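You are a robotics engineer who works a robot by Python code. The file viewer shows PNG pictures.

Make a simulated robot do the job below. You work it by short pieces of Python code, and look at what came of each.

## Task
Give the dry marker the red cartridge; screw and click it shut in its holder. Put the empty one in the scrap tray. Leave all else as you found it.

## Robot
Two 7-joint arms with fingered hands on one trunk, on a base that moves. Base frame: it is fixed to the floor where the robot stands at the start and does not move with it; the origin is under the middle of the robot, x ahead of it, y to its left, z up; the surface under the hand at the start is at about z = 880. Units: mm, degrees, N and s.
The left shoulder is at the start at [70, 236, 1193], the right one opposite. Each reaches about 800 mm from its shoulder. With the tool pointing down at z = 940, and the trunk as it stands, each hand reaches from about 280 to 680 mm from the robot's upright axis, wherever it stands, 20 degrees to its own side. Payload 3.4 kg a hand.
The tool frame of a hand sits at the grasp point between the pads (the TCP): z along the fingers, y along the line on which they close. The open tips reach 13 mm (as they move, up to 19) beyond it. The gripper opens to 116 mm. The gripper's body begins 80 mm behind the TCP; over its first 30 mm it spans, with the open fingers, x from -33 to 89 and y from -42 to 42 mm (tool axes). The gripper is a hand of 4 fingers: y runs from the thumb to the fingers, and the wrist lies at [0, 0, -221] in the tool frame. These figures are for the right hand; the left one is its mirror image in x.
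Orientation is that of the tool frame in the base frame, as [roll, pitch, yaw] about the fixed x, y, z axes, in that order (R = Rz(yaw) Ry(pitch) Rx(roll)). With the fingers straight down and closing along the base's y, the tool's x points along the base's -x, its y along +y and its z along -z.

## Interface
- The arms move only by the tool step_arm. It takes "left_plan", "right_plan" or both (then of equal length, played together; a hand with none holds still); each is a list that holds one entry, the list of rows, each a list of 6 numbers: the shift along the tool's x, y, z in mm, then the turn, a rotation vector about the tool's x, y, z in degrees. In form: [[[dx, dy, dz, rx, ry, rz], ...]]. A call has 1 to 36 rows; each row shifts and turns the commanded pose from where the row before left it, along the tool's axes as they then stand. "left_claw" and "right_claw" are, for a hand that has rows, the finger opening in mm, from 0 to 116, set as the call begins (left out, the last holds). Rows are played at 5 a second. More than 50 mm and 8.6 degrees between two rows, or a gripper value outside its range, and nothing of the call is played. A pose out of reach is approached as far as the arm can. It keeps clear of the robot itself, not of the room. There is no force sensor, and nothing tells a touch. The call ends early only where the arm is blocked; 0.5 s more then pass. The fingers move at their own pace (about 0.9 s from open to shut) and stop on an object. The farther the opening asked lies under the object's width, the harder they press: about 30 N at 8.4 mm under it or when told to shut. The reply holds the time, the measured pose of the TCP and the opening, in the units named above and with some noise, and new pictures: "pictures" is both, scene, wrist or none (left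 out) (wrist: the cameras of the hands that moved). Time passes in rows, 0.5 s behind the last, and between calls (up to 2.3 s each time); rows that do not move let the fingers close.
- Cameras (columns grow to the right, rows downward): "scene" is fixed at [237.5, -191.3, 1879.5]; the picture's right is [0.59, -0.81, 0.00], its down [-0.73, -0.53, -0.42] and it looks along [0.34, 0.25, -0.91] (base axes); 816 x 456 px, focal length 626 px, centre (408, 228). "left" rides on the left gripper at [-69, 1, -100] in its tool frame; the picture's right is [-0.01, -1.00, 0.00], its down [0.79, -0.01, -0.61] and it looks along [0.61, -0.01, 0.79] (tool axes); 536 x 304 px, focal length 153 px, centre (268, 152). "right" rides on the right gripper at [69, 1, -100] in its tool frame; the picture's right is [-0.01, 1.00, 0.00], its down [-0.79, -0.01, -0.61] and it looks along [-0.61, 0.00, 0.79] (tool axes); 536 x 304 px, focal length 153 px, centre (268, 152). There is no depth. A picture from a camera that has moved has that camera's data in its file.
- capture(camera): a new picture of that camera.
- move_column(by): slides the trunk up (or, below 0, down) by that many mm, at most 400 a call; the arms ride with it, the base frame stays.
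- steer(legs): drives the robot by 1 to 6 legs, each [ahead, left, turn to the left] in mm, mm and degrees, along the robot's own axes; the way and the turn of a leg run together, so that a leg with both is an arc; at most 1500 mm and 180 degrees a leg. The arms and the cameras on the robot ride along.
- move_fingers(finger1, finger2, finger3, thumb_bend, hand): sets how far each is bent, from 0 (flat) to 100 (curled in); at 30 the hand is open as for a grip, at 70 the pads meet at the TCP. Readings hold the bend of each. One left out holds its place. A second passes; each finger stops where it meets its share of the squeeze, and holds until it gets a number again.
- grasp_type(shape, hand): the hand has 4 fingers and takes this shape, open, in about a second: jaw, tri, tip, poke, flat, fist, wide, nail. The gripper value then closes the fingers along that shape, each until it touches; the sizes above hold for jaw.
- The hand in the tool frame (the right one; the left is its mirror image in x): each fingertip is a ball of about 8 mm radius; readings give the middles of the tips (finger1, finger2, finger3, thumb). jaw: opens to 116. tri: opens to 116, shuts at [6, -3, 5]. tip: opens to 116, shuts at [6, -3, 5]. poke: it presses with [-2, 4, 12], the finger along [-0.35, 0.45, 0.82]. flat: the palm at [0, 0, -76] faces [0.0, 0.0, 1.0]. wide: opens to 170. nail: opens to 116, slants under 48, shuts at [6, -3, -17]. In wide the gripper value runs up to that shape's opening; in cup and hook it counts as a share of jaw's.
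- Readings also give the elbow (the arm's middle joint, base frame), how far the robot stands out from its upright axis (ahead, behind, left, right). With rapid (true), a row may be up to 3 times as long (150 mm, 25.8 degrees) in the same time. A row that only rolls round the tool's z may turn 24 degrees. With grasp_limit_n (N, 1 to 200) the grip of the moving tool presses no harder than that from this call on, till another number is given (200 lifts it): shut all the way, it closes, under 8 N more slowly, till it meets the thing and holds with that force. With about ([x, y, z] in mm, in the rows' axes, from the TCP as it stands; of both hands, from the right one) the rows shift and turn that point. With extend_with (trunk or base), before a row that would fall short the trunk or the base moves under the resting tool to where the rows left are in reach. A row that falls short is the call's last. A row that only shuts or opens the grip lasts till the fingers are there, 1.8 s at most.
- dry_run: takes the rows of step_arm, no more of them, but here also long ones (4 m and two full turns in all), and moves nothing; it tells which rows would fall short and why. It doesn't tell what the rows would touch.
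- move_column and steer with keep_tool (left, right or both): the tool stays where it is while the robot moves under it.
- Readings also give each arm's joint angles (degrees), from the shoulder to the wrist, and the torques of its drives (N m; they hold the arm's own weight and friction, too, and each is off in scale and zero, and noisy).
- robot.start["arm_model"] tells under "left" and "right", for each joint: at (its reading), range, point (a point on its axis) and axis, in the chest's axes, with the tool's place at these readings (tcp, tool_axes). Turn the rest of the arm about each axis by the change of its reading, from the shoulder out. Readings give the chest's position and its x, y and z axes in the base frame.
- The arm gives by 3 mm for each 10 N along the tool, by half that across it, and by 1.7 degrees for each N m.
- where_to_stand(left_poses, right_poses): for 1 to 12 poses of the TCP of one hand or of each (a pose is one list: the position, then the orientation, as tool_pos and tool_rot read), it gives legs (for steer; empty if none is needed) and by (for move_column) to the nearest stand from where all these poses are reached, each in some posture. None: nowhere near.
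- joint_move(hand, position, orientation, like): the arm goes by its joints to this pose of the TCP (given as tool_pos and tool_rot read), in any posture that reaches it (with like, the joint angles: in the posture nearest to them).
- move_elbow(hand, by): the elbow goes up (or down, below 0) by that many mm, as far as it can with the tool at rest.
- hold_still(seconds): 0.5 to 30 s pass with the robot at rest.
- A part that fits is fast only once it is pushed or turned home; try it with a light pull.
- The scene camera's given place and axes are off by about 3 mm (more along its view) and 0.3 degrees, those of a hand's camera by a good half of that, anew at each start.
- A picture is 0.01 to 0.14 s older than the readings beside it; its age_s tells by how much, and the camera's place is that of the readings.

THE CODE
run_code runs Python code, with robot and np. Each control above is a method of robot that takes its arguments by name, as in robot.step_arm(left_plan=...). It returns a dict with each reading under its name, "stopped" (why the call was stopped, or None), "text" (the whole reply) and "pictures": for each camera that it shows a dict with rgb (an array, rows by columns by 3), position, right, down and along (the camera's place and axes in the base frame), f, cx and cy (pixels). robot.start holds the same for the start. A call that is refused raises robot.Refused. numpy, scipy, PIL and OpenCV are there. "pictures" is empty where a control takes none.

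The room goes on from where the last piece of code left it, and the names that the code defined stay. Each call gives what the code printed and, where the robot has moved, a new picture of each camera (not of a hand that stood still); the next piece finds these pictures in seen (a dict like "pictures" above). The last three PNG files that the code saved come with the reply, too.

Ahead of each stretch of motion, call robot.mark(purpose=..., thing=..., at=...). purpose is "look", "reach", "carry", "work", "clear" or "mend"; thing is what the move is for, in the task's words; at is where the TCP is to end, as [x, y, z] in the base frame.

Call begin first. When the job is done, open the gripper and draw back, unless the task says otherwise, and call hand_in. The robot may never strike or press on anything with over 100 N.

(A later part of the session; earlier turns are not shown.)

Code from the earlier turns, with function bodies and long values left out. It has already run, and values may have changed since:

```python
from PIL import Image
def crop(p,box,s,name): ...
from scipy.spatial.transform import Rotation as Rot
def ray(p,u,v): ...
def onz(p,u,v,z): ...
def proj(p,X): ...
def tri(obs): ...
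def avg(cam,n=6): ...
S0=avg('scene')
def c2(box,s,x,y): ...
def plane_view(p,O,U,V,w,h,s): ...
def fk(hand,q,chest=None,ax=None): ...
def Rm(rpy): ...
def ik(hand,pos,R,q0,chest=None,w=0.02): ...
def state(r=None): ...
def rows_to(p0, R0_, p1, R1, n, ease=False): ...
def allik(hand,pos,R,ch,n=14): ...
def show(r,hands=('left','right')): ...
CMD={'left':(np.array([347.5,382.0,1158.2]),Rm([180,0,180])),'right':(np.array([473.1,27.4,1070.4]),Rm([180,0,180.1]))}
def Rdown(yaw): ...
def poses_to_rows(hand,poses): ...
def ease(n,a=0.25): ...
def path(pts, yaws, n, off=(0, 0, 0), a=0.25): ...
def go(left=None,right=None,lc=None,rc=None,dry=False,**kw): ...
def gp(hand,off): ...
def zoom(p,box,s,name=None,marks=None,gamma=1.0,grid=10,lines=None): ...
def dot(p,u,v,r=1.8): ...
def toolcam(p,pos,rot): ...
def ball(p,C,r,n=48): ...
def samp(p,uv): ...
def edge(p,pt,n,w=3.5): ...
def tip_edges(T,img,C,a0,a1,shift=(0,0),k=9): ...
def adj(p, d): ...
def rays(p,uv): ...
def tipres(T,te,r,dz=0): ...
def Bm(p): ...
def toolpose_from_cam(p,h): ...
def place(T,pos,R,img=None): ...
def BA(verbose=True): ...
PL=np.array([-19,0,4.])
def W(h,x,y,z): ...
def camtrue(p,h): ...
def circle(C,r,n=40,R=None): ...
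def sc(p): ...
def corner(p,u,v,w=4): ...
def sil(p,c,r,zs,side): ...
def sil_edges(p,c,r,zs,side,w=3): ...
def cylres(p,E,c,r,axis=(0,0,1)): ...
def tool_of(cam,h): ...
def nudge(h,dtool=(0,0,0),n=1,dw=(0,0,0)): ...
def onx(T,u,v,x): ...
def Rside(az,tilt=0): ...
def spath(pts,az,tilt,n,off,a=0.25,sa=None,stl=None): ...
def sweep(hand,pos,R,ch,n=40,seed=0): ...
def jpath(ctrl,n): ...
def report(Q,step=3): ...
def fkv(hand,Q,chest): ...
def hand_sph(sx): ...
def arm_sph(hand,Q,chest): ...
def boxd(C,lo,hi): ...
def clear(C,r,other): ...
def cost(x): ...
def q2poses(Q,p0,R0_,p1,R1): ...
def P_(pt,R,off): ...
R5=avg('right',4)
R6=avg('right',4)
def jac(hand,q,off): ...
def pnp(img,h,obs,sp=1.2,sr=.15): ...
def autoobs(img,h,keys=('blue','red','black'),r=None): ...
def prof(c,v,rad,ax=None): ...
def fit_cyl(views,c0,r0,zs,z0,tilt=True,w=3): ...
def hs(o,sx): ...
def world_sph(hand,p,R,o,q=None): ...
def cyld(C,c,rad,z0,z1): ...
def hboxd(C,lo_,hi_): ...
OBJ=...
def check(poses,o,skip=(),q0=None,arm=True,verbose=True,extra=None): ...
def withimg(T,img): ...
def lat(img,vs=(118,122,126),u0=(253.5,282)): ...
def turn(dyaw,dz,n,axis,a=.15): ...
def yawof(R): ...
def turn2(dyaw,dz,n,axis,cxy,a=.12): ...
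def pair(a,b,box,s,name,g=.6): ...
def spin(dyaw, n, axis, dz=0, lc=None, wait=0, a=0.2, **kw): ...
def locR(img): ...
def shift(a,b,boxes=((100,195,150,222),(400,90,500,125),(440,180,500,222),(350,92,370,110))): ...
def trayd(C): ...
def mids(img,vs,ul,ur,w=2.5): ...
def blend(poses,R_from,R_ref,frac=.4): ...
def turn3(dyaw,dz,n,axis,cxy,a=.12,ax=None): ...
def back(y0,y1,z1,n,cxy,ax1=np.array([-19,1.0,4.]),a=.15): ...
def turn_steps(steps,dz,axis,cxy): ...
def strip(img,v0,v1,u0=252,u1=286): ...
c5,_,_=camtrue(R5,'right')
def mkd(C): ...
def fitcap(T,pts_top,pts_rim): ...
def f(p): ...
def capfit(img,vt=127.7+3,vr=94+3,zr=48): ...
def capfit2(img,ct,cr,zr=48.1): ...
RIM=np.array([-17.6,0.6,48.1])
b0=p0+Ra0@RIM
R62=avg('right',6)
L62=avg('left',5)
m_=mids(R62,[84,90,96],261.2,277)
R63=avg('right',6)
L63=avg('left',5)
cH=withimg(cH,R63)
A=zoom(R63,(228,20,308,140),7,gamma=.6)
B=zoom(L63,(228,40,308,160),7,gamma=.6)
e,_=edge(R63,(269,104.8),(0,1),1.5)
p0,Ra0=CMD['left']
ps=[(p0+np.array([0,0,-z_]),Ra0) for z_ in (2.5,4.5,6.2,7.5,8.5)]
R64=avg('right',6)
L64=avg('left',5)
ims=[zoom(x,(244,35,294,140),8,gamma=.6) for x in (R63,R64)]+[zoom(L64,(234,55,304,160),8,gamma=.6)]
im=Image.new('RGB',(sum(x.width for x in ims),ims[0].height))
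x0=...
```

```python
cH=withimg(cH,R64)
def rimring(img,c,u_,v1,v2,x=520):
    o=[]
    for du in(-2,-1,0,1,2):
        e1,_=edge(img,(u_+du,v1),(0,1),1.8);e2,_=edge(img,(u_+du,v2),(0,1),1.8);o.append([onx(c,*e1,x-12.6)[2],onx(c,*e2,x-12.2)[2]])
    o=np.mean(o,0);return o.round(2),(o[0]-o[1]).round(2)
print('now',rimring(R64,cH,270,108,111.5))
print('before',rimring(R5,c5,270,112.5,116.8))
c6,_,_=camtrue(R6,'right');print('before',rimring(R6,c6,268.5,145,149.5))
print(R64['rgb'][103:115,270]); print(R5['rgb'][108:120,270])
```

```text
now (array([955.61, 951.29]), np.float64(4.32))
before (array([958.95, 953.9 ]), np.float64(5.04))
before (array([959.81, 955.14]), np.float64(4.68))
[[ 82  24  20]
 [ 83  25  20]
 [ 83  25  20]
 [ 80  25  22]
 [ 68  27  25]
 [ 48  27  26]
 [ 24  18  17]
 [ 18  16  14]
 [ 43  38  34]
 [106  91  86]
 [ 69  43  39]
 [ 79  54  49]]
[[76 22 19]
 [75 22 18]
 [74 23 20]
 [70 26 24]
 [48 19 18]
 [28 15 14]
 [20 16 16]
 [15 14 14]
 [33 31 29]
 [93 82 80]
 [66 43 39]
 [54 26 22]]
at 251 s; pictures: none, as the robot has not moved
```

```python
p0,Ra0=CMD['left']
ps=[(p0+np.array([0,0,z_]),Ra0) for z_ in (-1.3,-2.5,-2.5)]
robot.mark(purpose='work',thing='click the cap shut on the marker',at=[float(x) for x in ps[-1][0]])
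r=go(ps)
ps=[(p0+np.array([0,0,z_]),Ra0) for z_ in (0.5,4,7.5,10.5,12.5)]
robot.mark(purpose='work',thing='try the cap with a light pull',at=[float(x) for x in ps[-1][0]])
r=go(ps)
R65=avg('right',6);L65=avg('left',5)
ims=[zoom(x,(244,35,294,140),8,gamma=.6) for x in (R64,R65)]+[zoom(L65,(234,55,304,160),8,gamma=.6)]
im=Image.new('RGB',(sum(x.width for x in ims),ims[0].height));x0=0
for x in ims: im.paste(x,(x0,0));x0+=x.width
im.save('a.png')
```

```text
t 252.1 stopped None
left [517.3, 222.0, 1001.9] [177.6, 1.6, 89.9] gap 12.8 tri q [68.2, 20.8, -78.4, 81.7, 68.2, -87.7, 58.5] elbow [328.9, 474.2, 1228.8]
    tips [[-18.3, 17.5, 2.8], [18.0, 4.0, 4.8], [19.1, -5.0, 4.2], [-19.5, -16.0, 3.9]] bend [64.0, 72.0, 71.0, 63.0] tq [6.67, 0.88, 2.81, -0.17, 0.05, -0.04, -0.07]
base [9.4, 162.4, 0.4] chest [9.4, 164.5, 1324.2]
    left cmd [521.09 221.24 995.62] meas-cmd [-3.79  0.76  6.28] [-0.3   0.   -0.07]
t 253.5 stopped None
left [517.7, 222.2, 1010.3] [177.7, 1.1, 89.9] gap 12.6 tri q [70.3, 21.2, -79.5, 82.6, 70.0, -88.4, 59.4] elbow [328.0, 473.0, 1237.4]
    tips [[-18.3, 17.5, 2.8], [18.0, 4.0, 4.8], [19.1, -5.0, 4.2], [-19.5, -16.0, 3.9]] bend [64.0, 72.0, 71.0, 63.0] tq [13.39, -0.57, 7.39, 1.25, -0.05, 0.01, 0.0]
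base [9.4, 162.4, 0.4] chest [12.8, 165.2, 1322.4]
    left cmd [ 521.09  221.24 1010.62] meas-cmd [-3.39  0.96 -0.32] [ 0.2   0.1  -0.07]
at 253 s; pictures: scene, right, left, a.png
```

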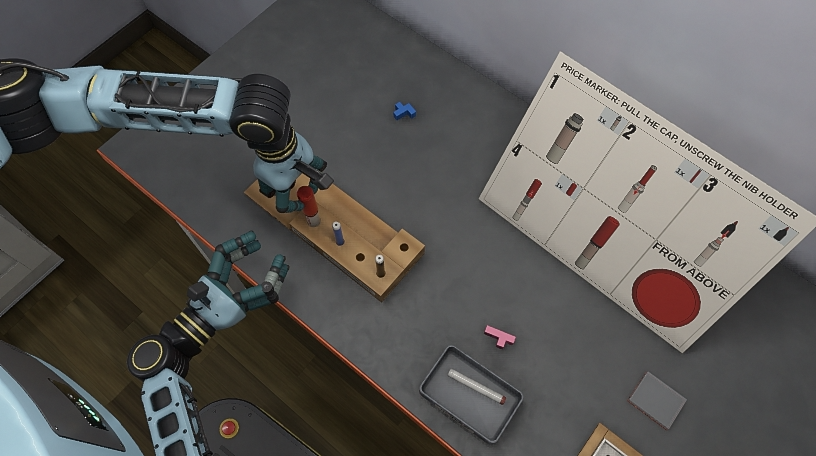

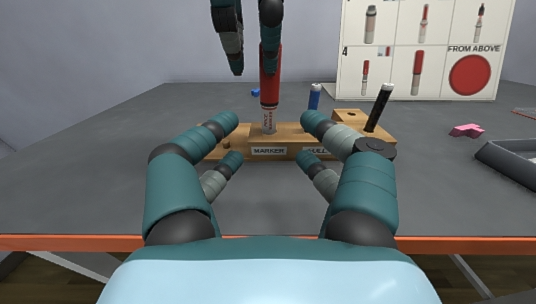

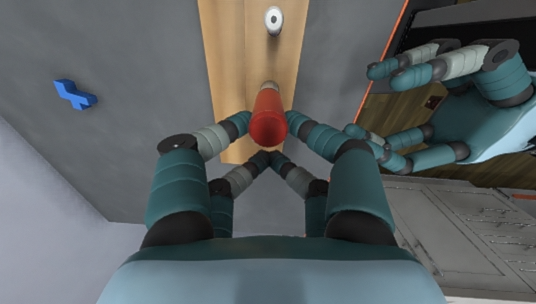

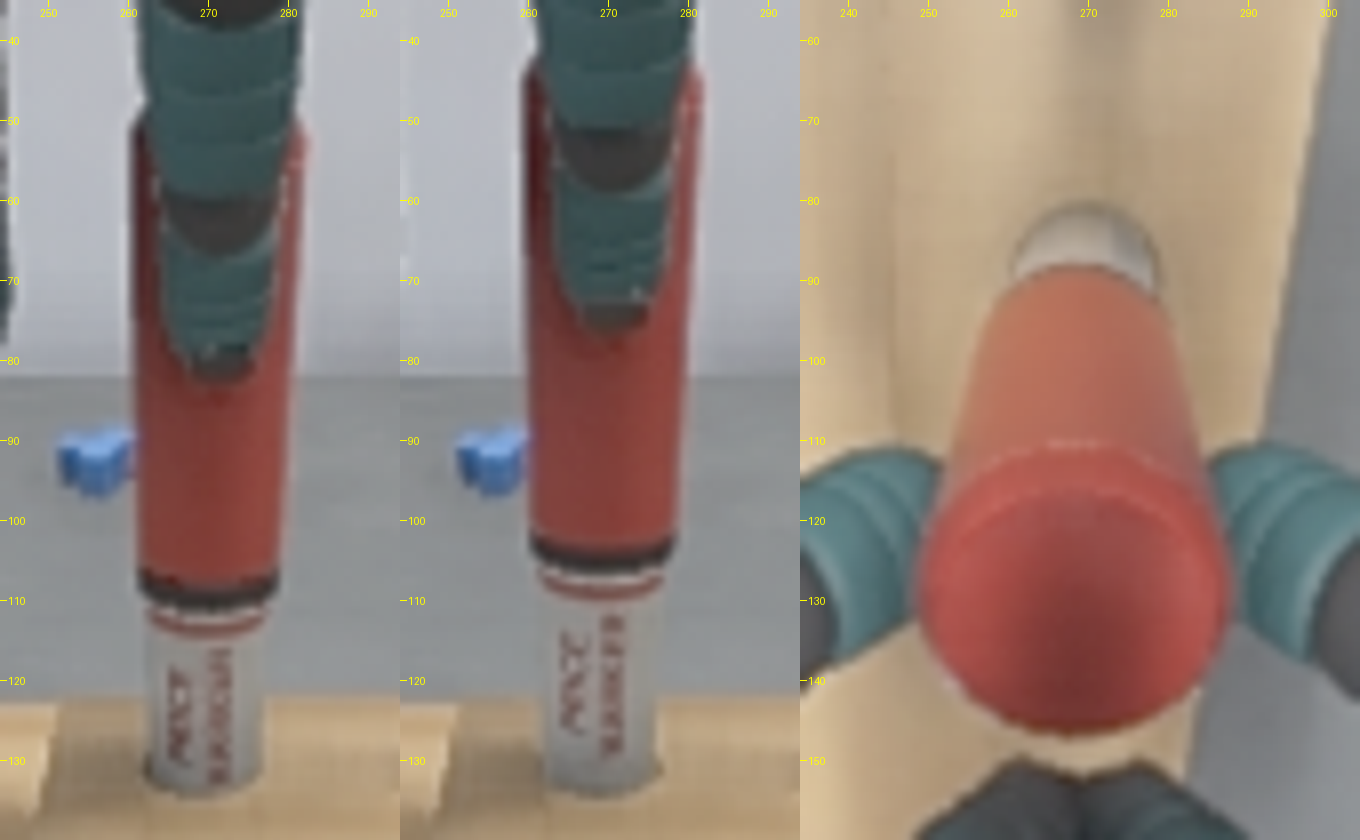

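```python
p0,Ra0=CMD['left']
ps=[(p0+np.array([0.3,0.3,-7.6])*s,Ra0) for s in ease(3,.3)]
robot.mark(purpose='carry',thing='shut marker back on its seat in the holder',at=[float(x) for x in ps[-1][0]])
r=go(ps)
R66=avg('right',4);h_=rimring(R66,withimg(cH,R66),269.5,108,111.3);print(h_)
assert h_[0][1]<952.8
OBJ['marker']=lambda C:cyld(C,(520.2,205),12.6,880,1019)
OBJ.pop('cap',None)
s0=gp('left',PL)
pw=blend(path([s0,s0+[0,4,22],s0+[-12,35,62],s0+[-50,95,90]],(90,90),11,PL,a=.3),CMD['left'][1],Rdown(90),.8)
res,q=check(pw,56);print(np.round(res['marker'],1))
assert min(res['marker'])>6
robot.mark(purpose='clear',thing='marker',at=[float(x) for x in pw[-1][0]])
r=go([CMD['left']]*2+pw,lc=56)
R67=avg('right',8);L67=avg('left',5);S67=avg('scene',6)
zoom(R67,(170,30,410,170),5,'a.png',gamma=.7)
pair(sc(S0),sc(S67),(230,140,440,320),3,'b.png',g=.8)
```

```text
t 254.3 stopped None
left [517.1, 222.2, 1003.4] [177.8, 1.4, 89.9] gap 12.6 tri q [69.7, 21.1, -79.8, 82.1, 69.6, -87.7, 59.0] elbow [330.7, 474.1, 1237.1]
    tips [[-18.3, 17.5, 2.8], [18.0, 4.0, 4.8], [19.1, -5.0, 4.2], [-19.5, -16.0, 3.9]] bend [64.0, 72.0, 71.0, 63.0] tq [11.0, 0.77, 6.26, 1.27, -0.16, 0.11, 0.05]
base [9.4, 162.4, 0.4] chest [12.7, 165.1, 1322.5]
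    left cmd [ 521.39  221.54 1003.02] meas-cmd [-4.29  0.66  0.38] [-0.1   0.2  -0.08]
(array([955.86, 951.15]), np.float64(4.71))
{'ik_err': (-0.0, 7), 'H': (50.7, 0), 'blue': (55.4, 0), 'black': (136.5, 0), 'marker': (13.8, 1), 'block': (80.9, 0), 'plate': (111.2, 0), 'table': (116.4, 0), 'tray': (304.0, 0)} q end [  74.   42.  -72.  105.   81. -100.   60.]
[13.8 13.8 16.6 25.6 37.5 48.8 60.8 73.8 85.  93.4 98.6]
t 258.4 stopped None
left [468.8, 318.8, 1092.2] [-179.8, 0.0, 89.9] gap 55.8 tri q [74.0, 41.7, -72.5, 104.6, 80.1, -99.4, 60.0] elbow [296.2, 566.2, 1270.5]
    tips [[-19.4, 35.7, 4.7], [18.8, 35.7, 4.6], [18.6, -36.4, 5.0], [-18.8, -35.7, 5.4]] bend [51.0, 51.0, 51.0, 51.0] tq [10.82, 1.77, 6.91, 1.21, 0.22, -0.17, 0.01]
base [9.4, 162.4, 0.4] chest [11.8, 165.7, 1322.5]
    left cmd [ 471.55  316.45 1093.46] meas-cmd [-2.75  2.35 -1.26] [ 0.   0.2 -0.1]
at 258 s; pictures: scene, right, left, a.png, b.png
```

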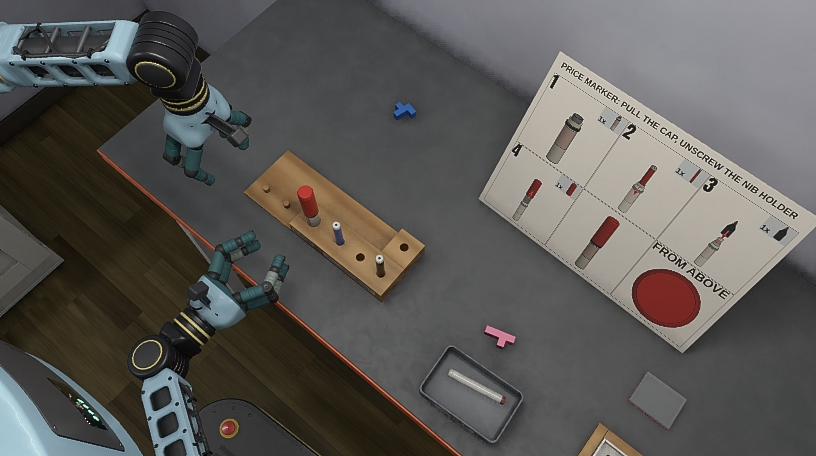

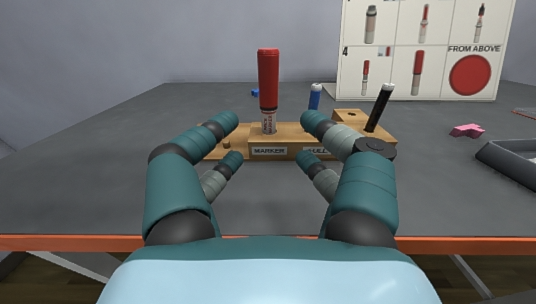

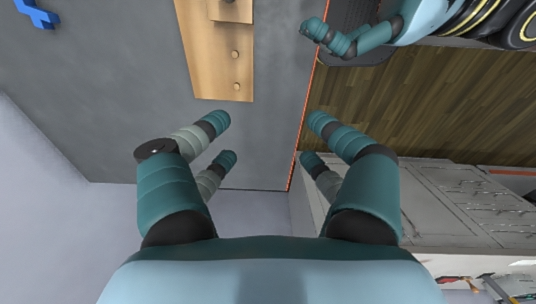

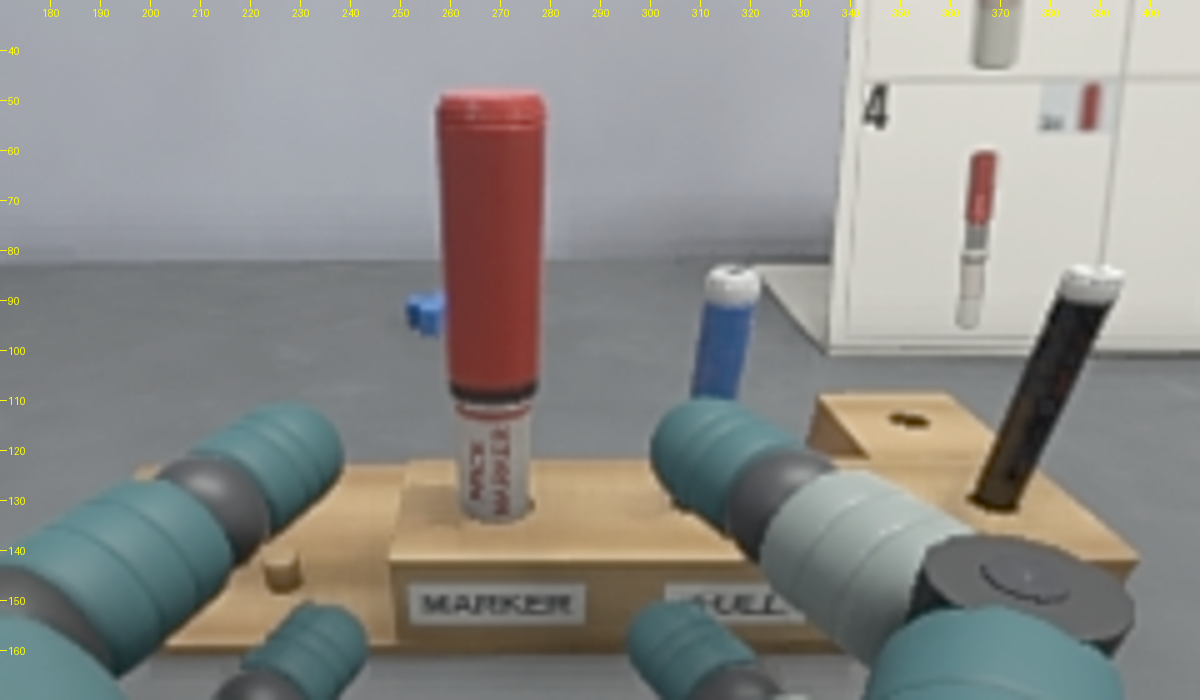

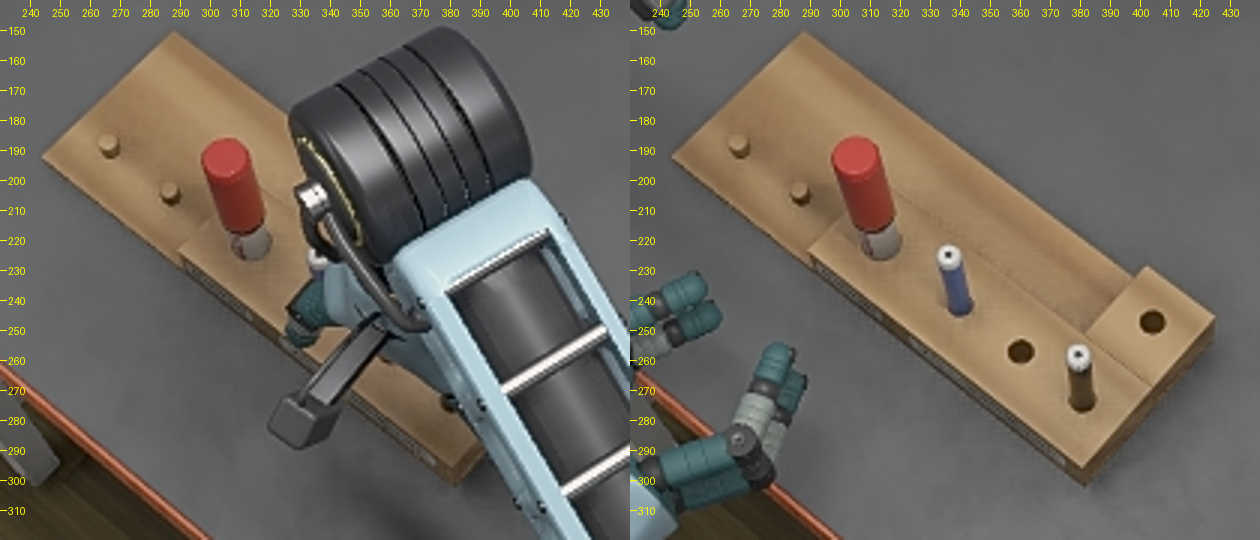

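```python
print('rim/ring',rimring(R67,withimg(cH,R67),268.7,107.7,111.2))
a=S0['rgb'].astype(float);b=S67['rgb'].astype(float);b2=b*(a[20:100,350:480].mean()/b[20:100,350:480].mean())
d_=np.clip(np.abs(a-b2).max(2)*4,0,255).astype(np.uint8)
im=Image.new('RGB',(816*2,456*2));im.paste(Image.fromarray(S0['rgb']),(0,0));im.paste(Image.fromarray(S67['rgb']),(816,0));im.paste(Image.fromarray(d_).convert('RGB'),(0,456))
im.paste(zoom(sc(S67),(400,335,604,449),4,gamma=.8,grid=0),(816,456));im.save('a.png')
pair(sc(S0),sc(S67),(285,175,330,235),10,'b.png',g=.8)
```

```text
rim/ring (array([956.59, 952.41]), np.float64(4.18))
at 258 s; pictures: a.png, b.png
```

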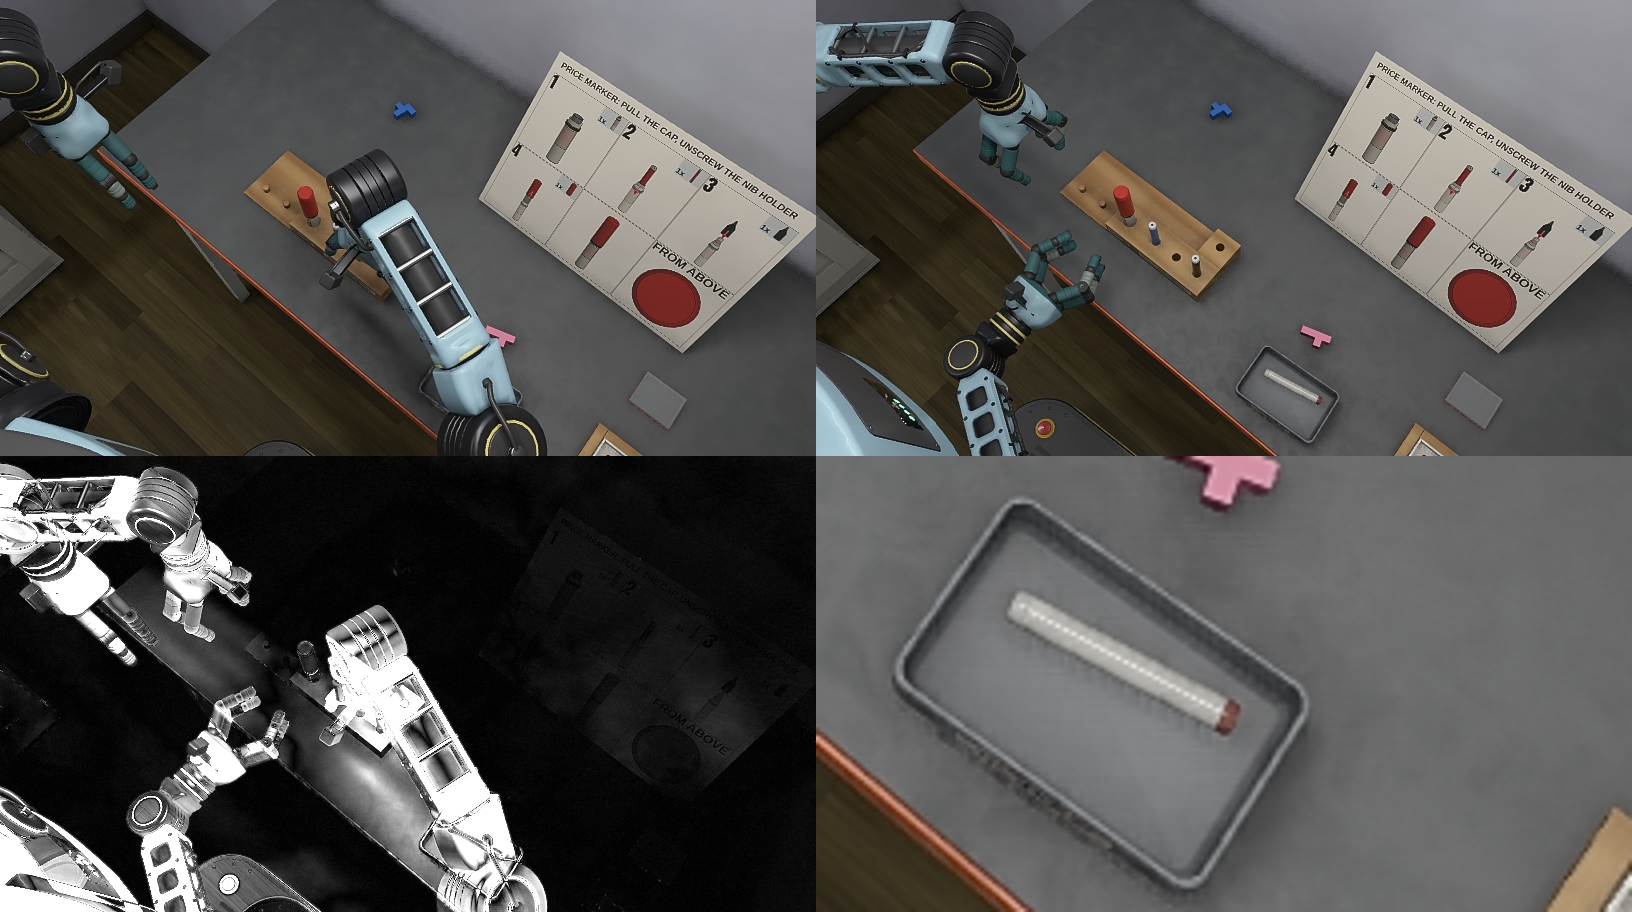

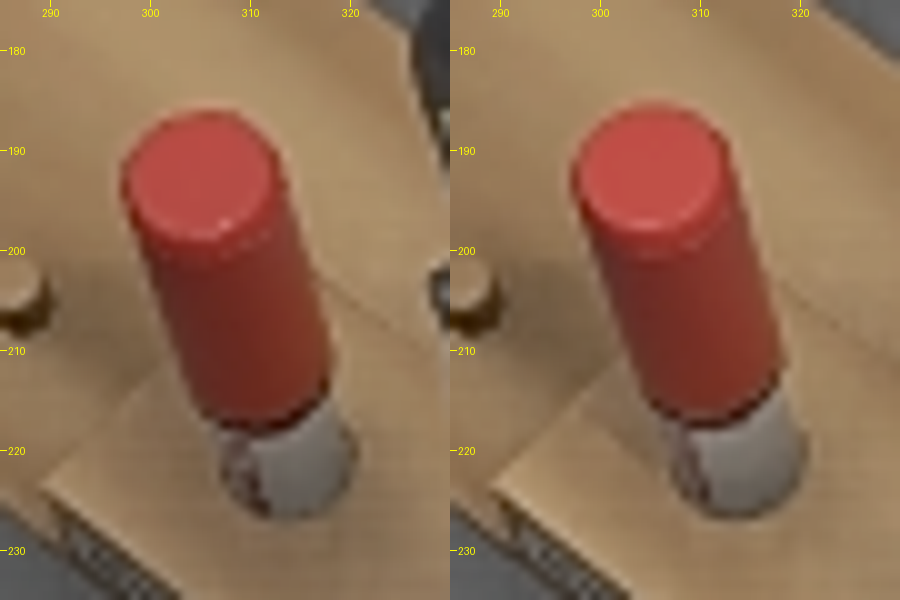

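Request:
hand_in()

```text
Handed in.
```

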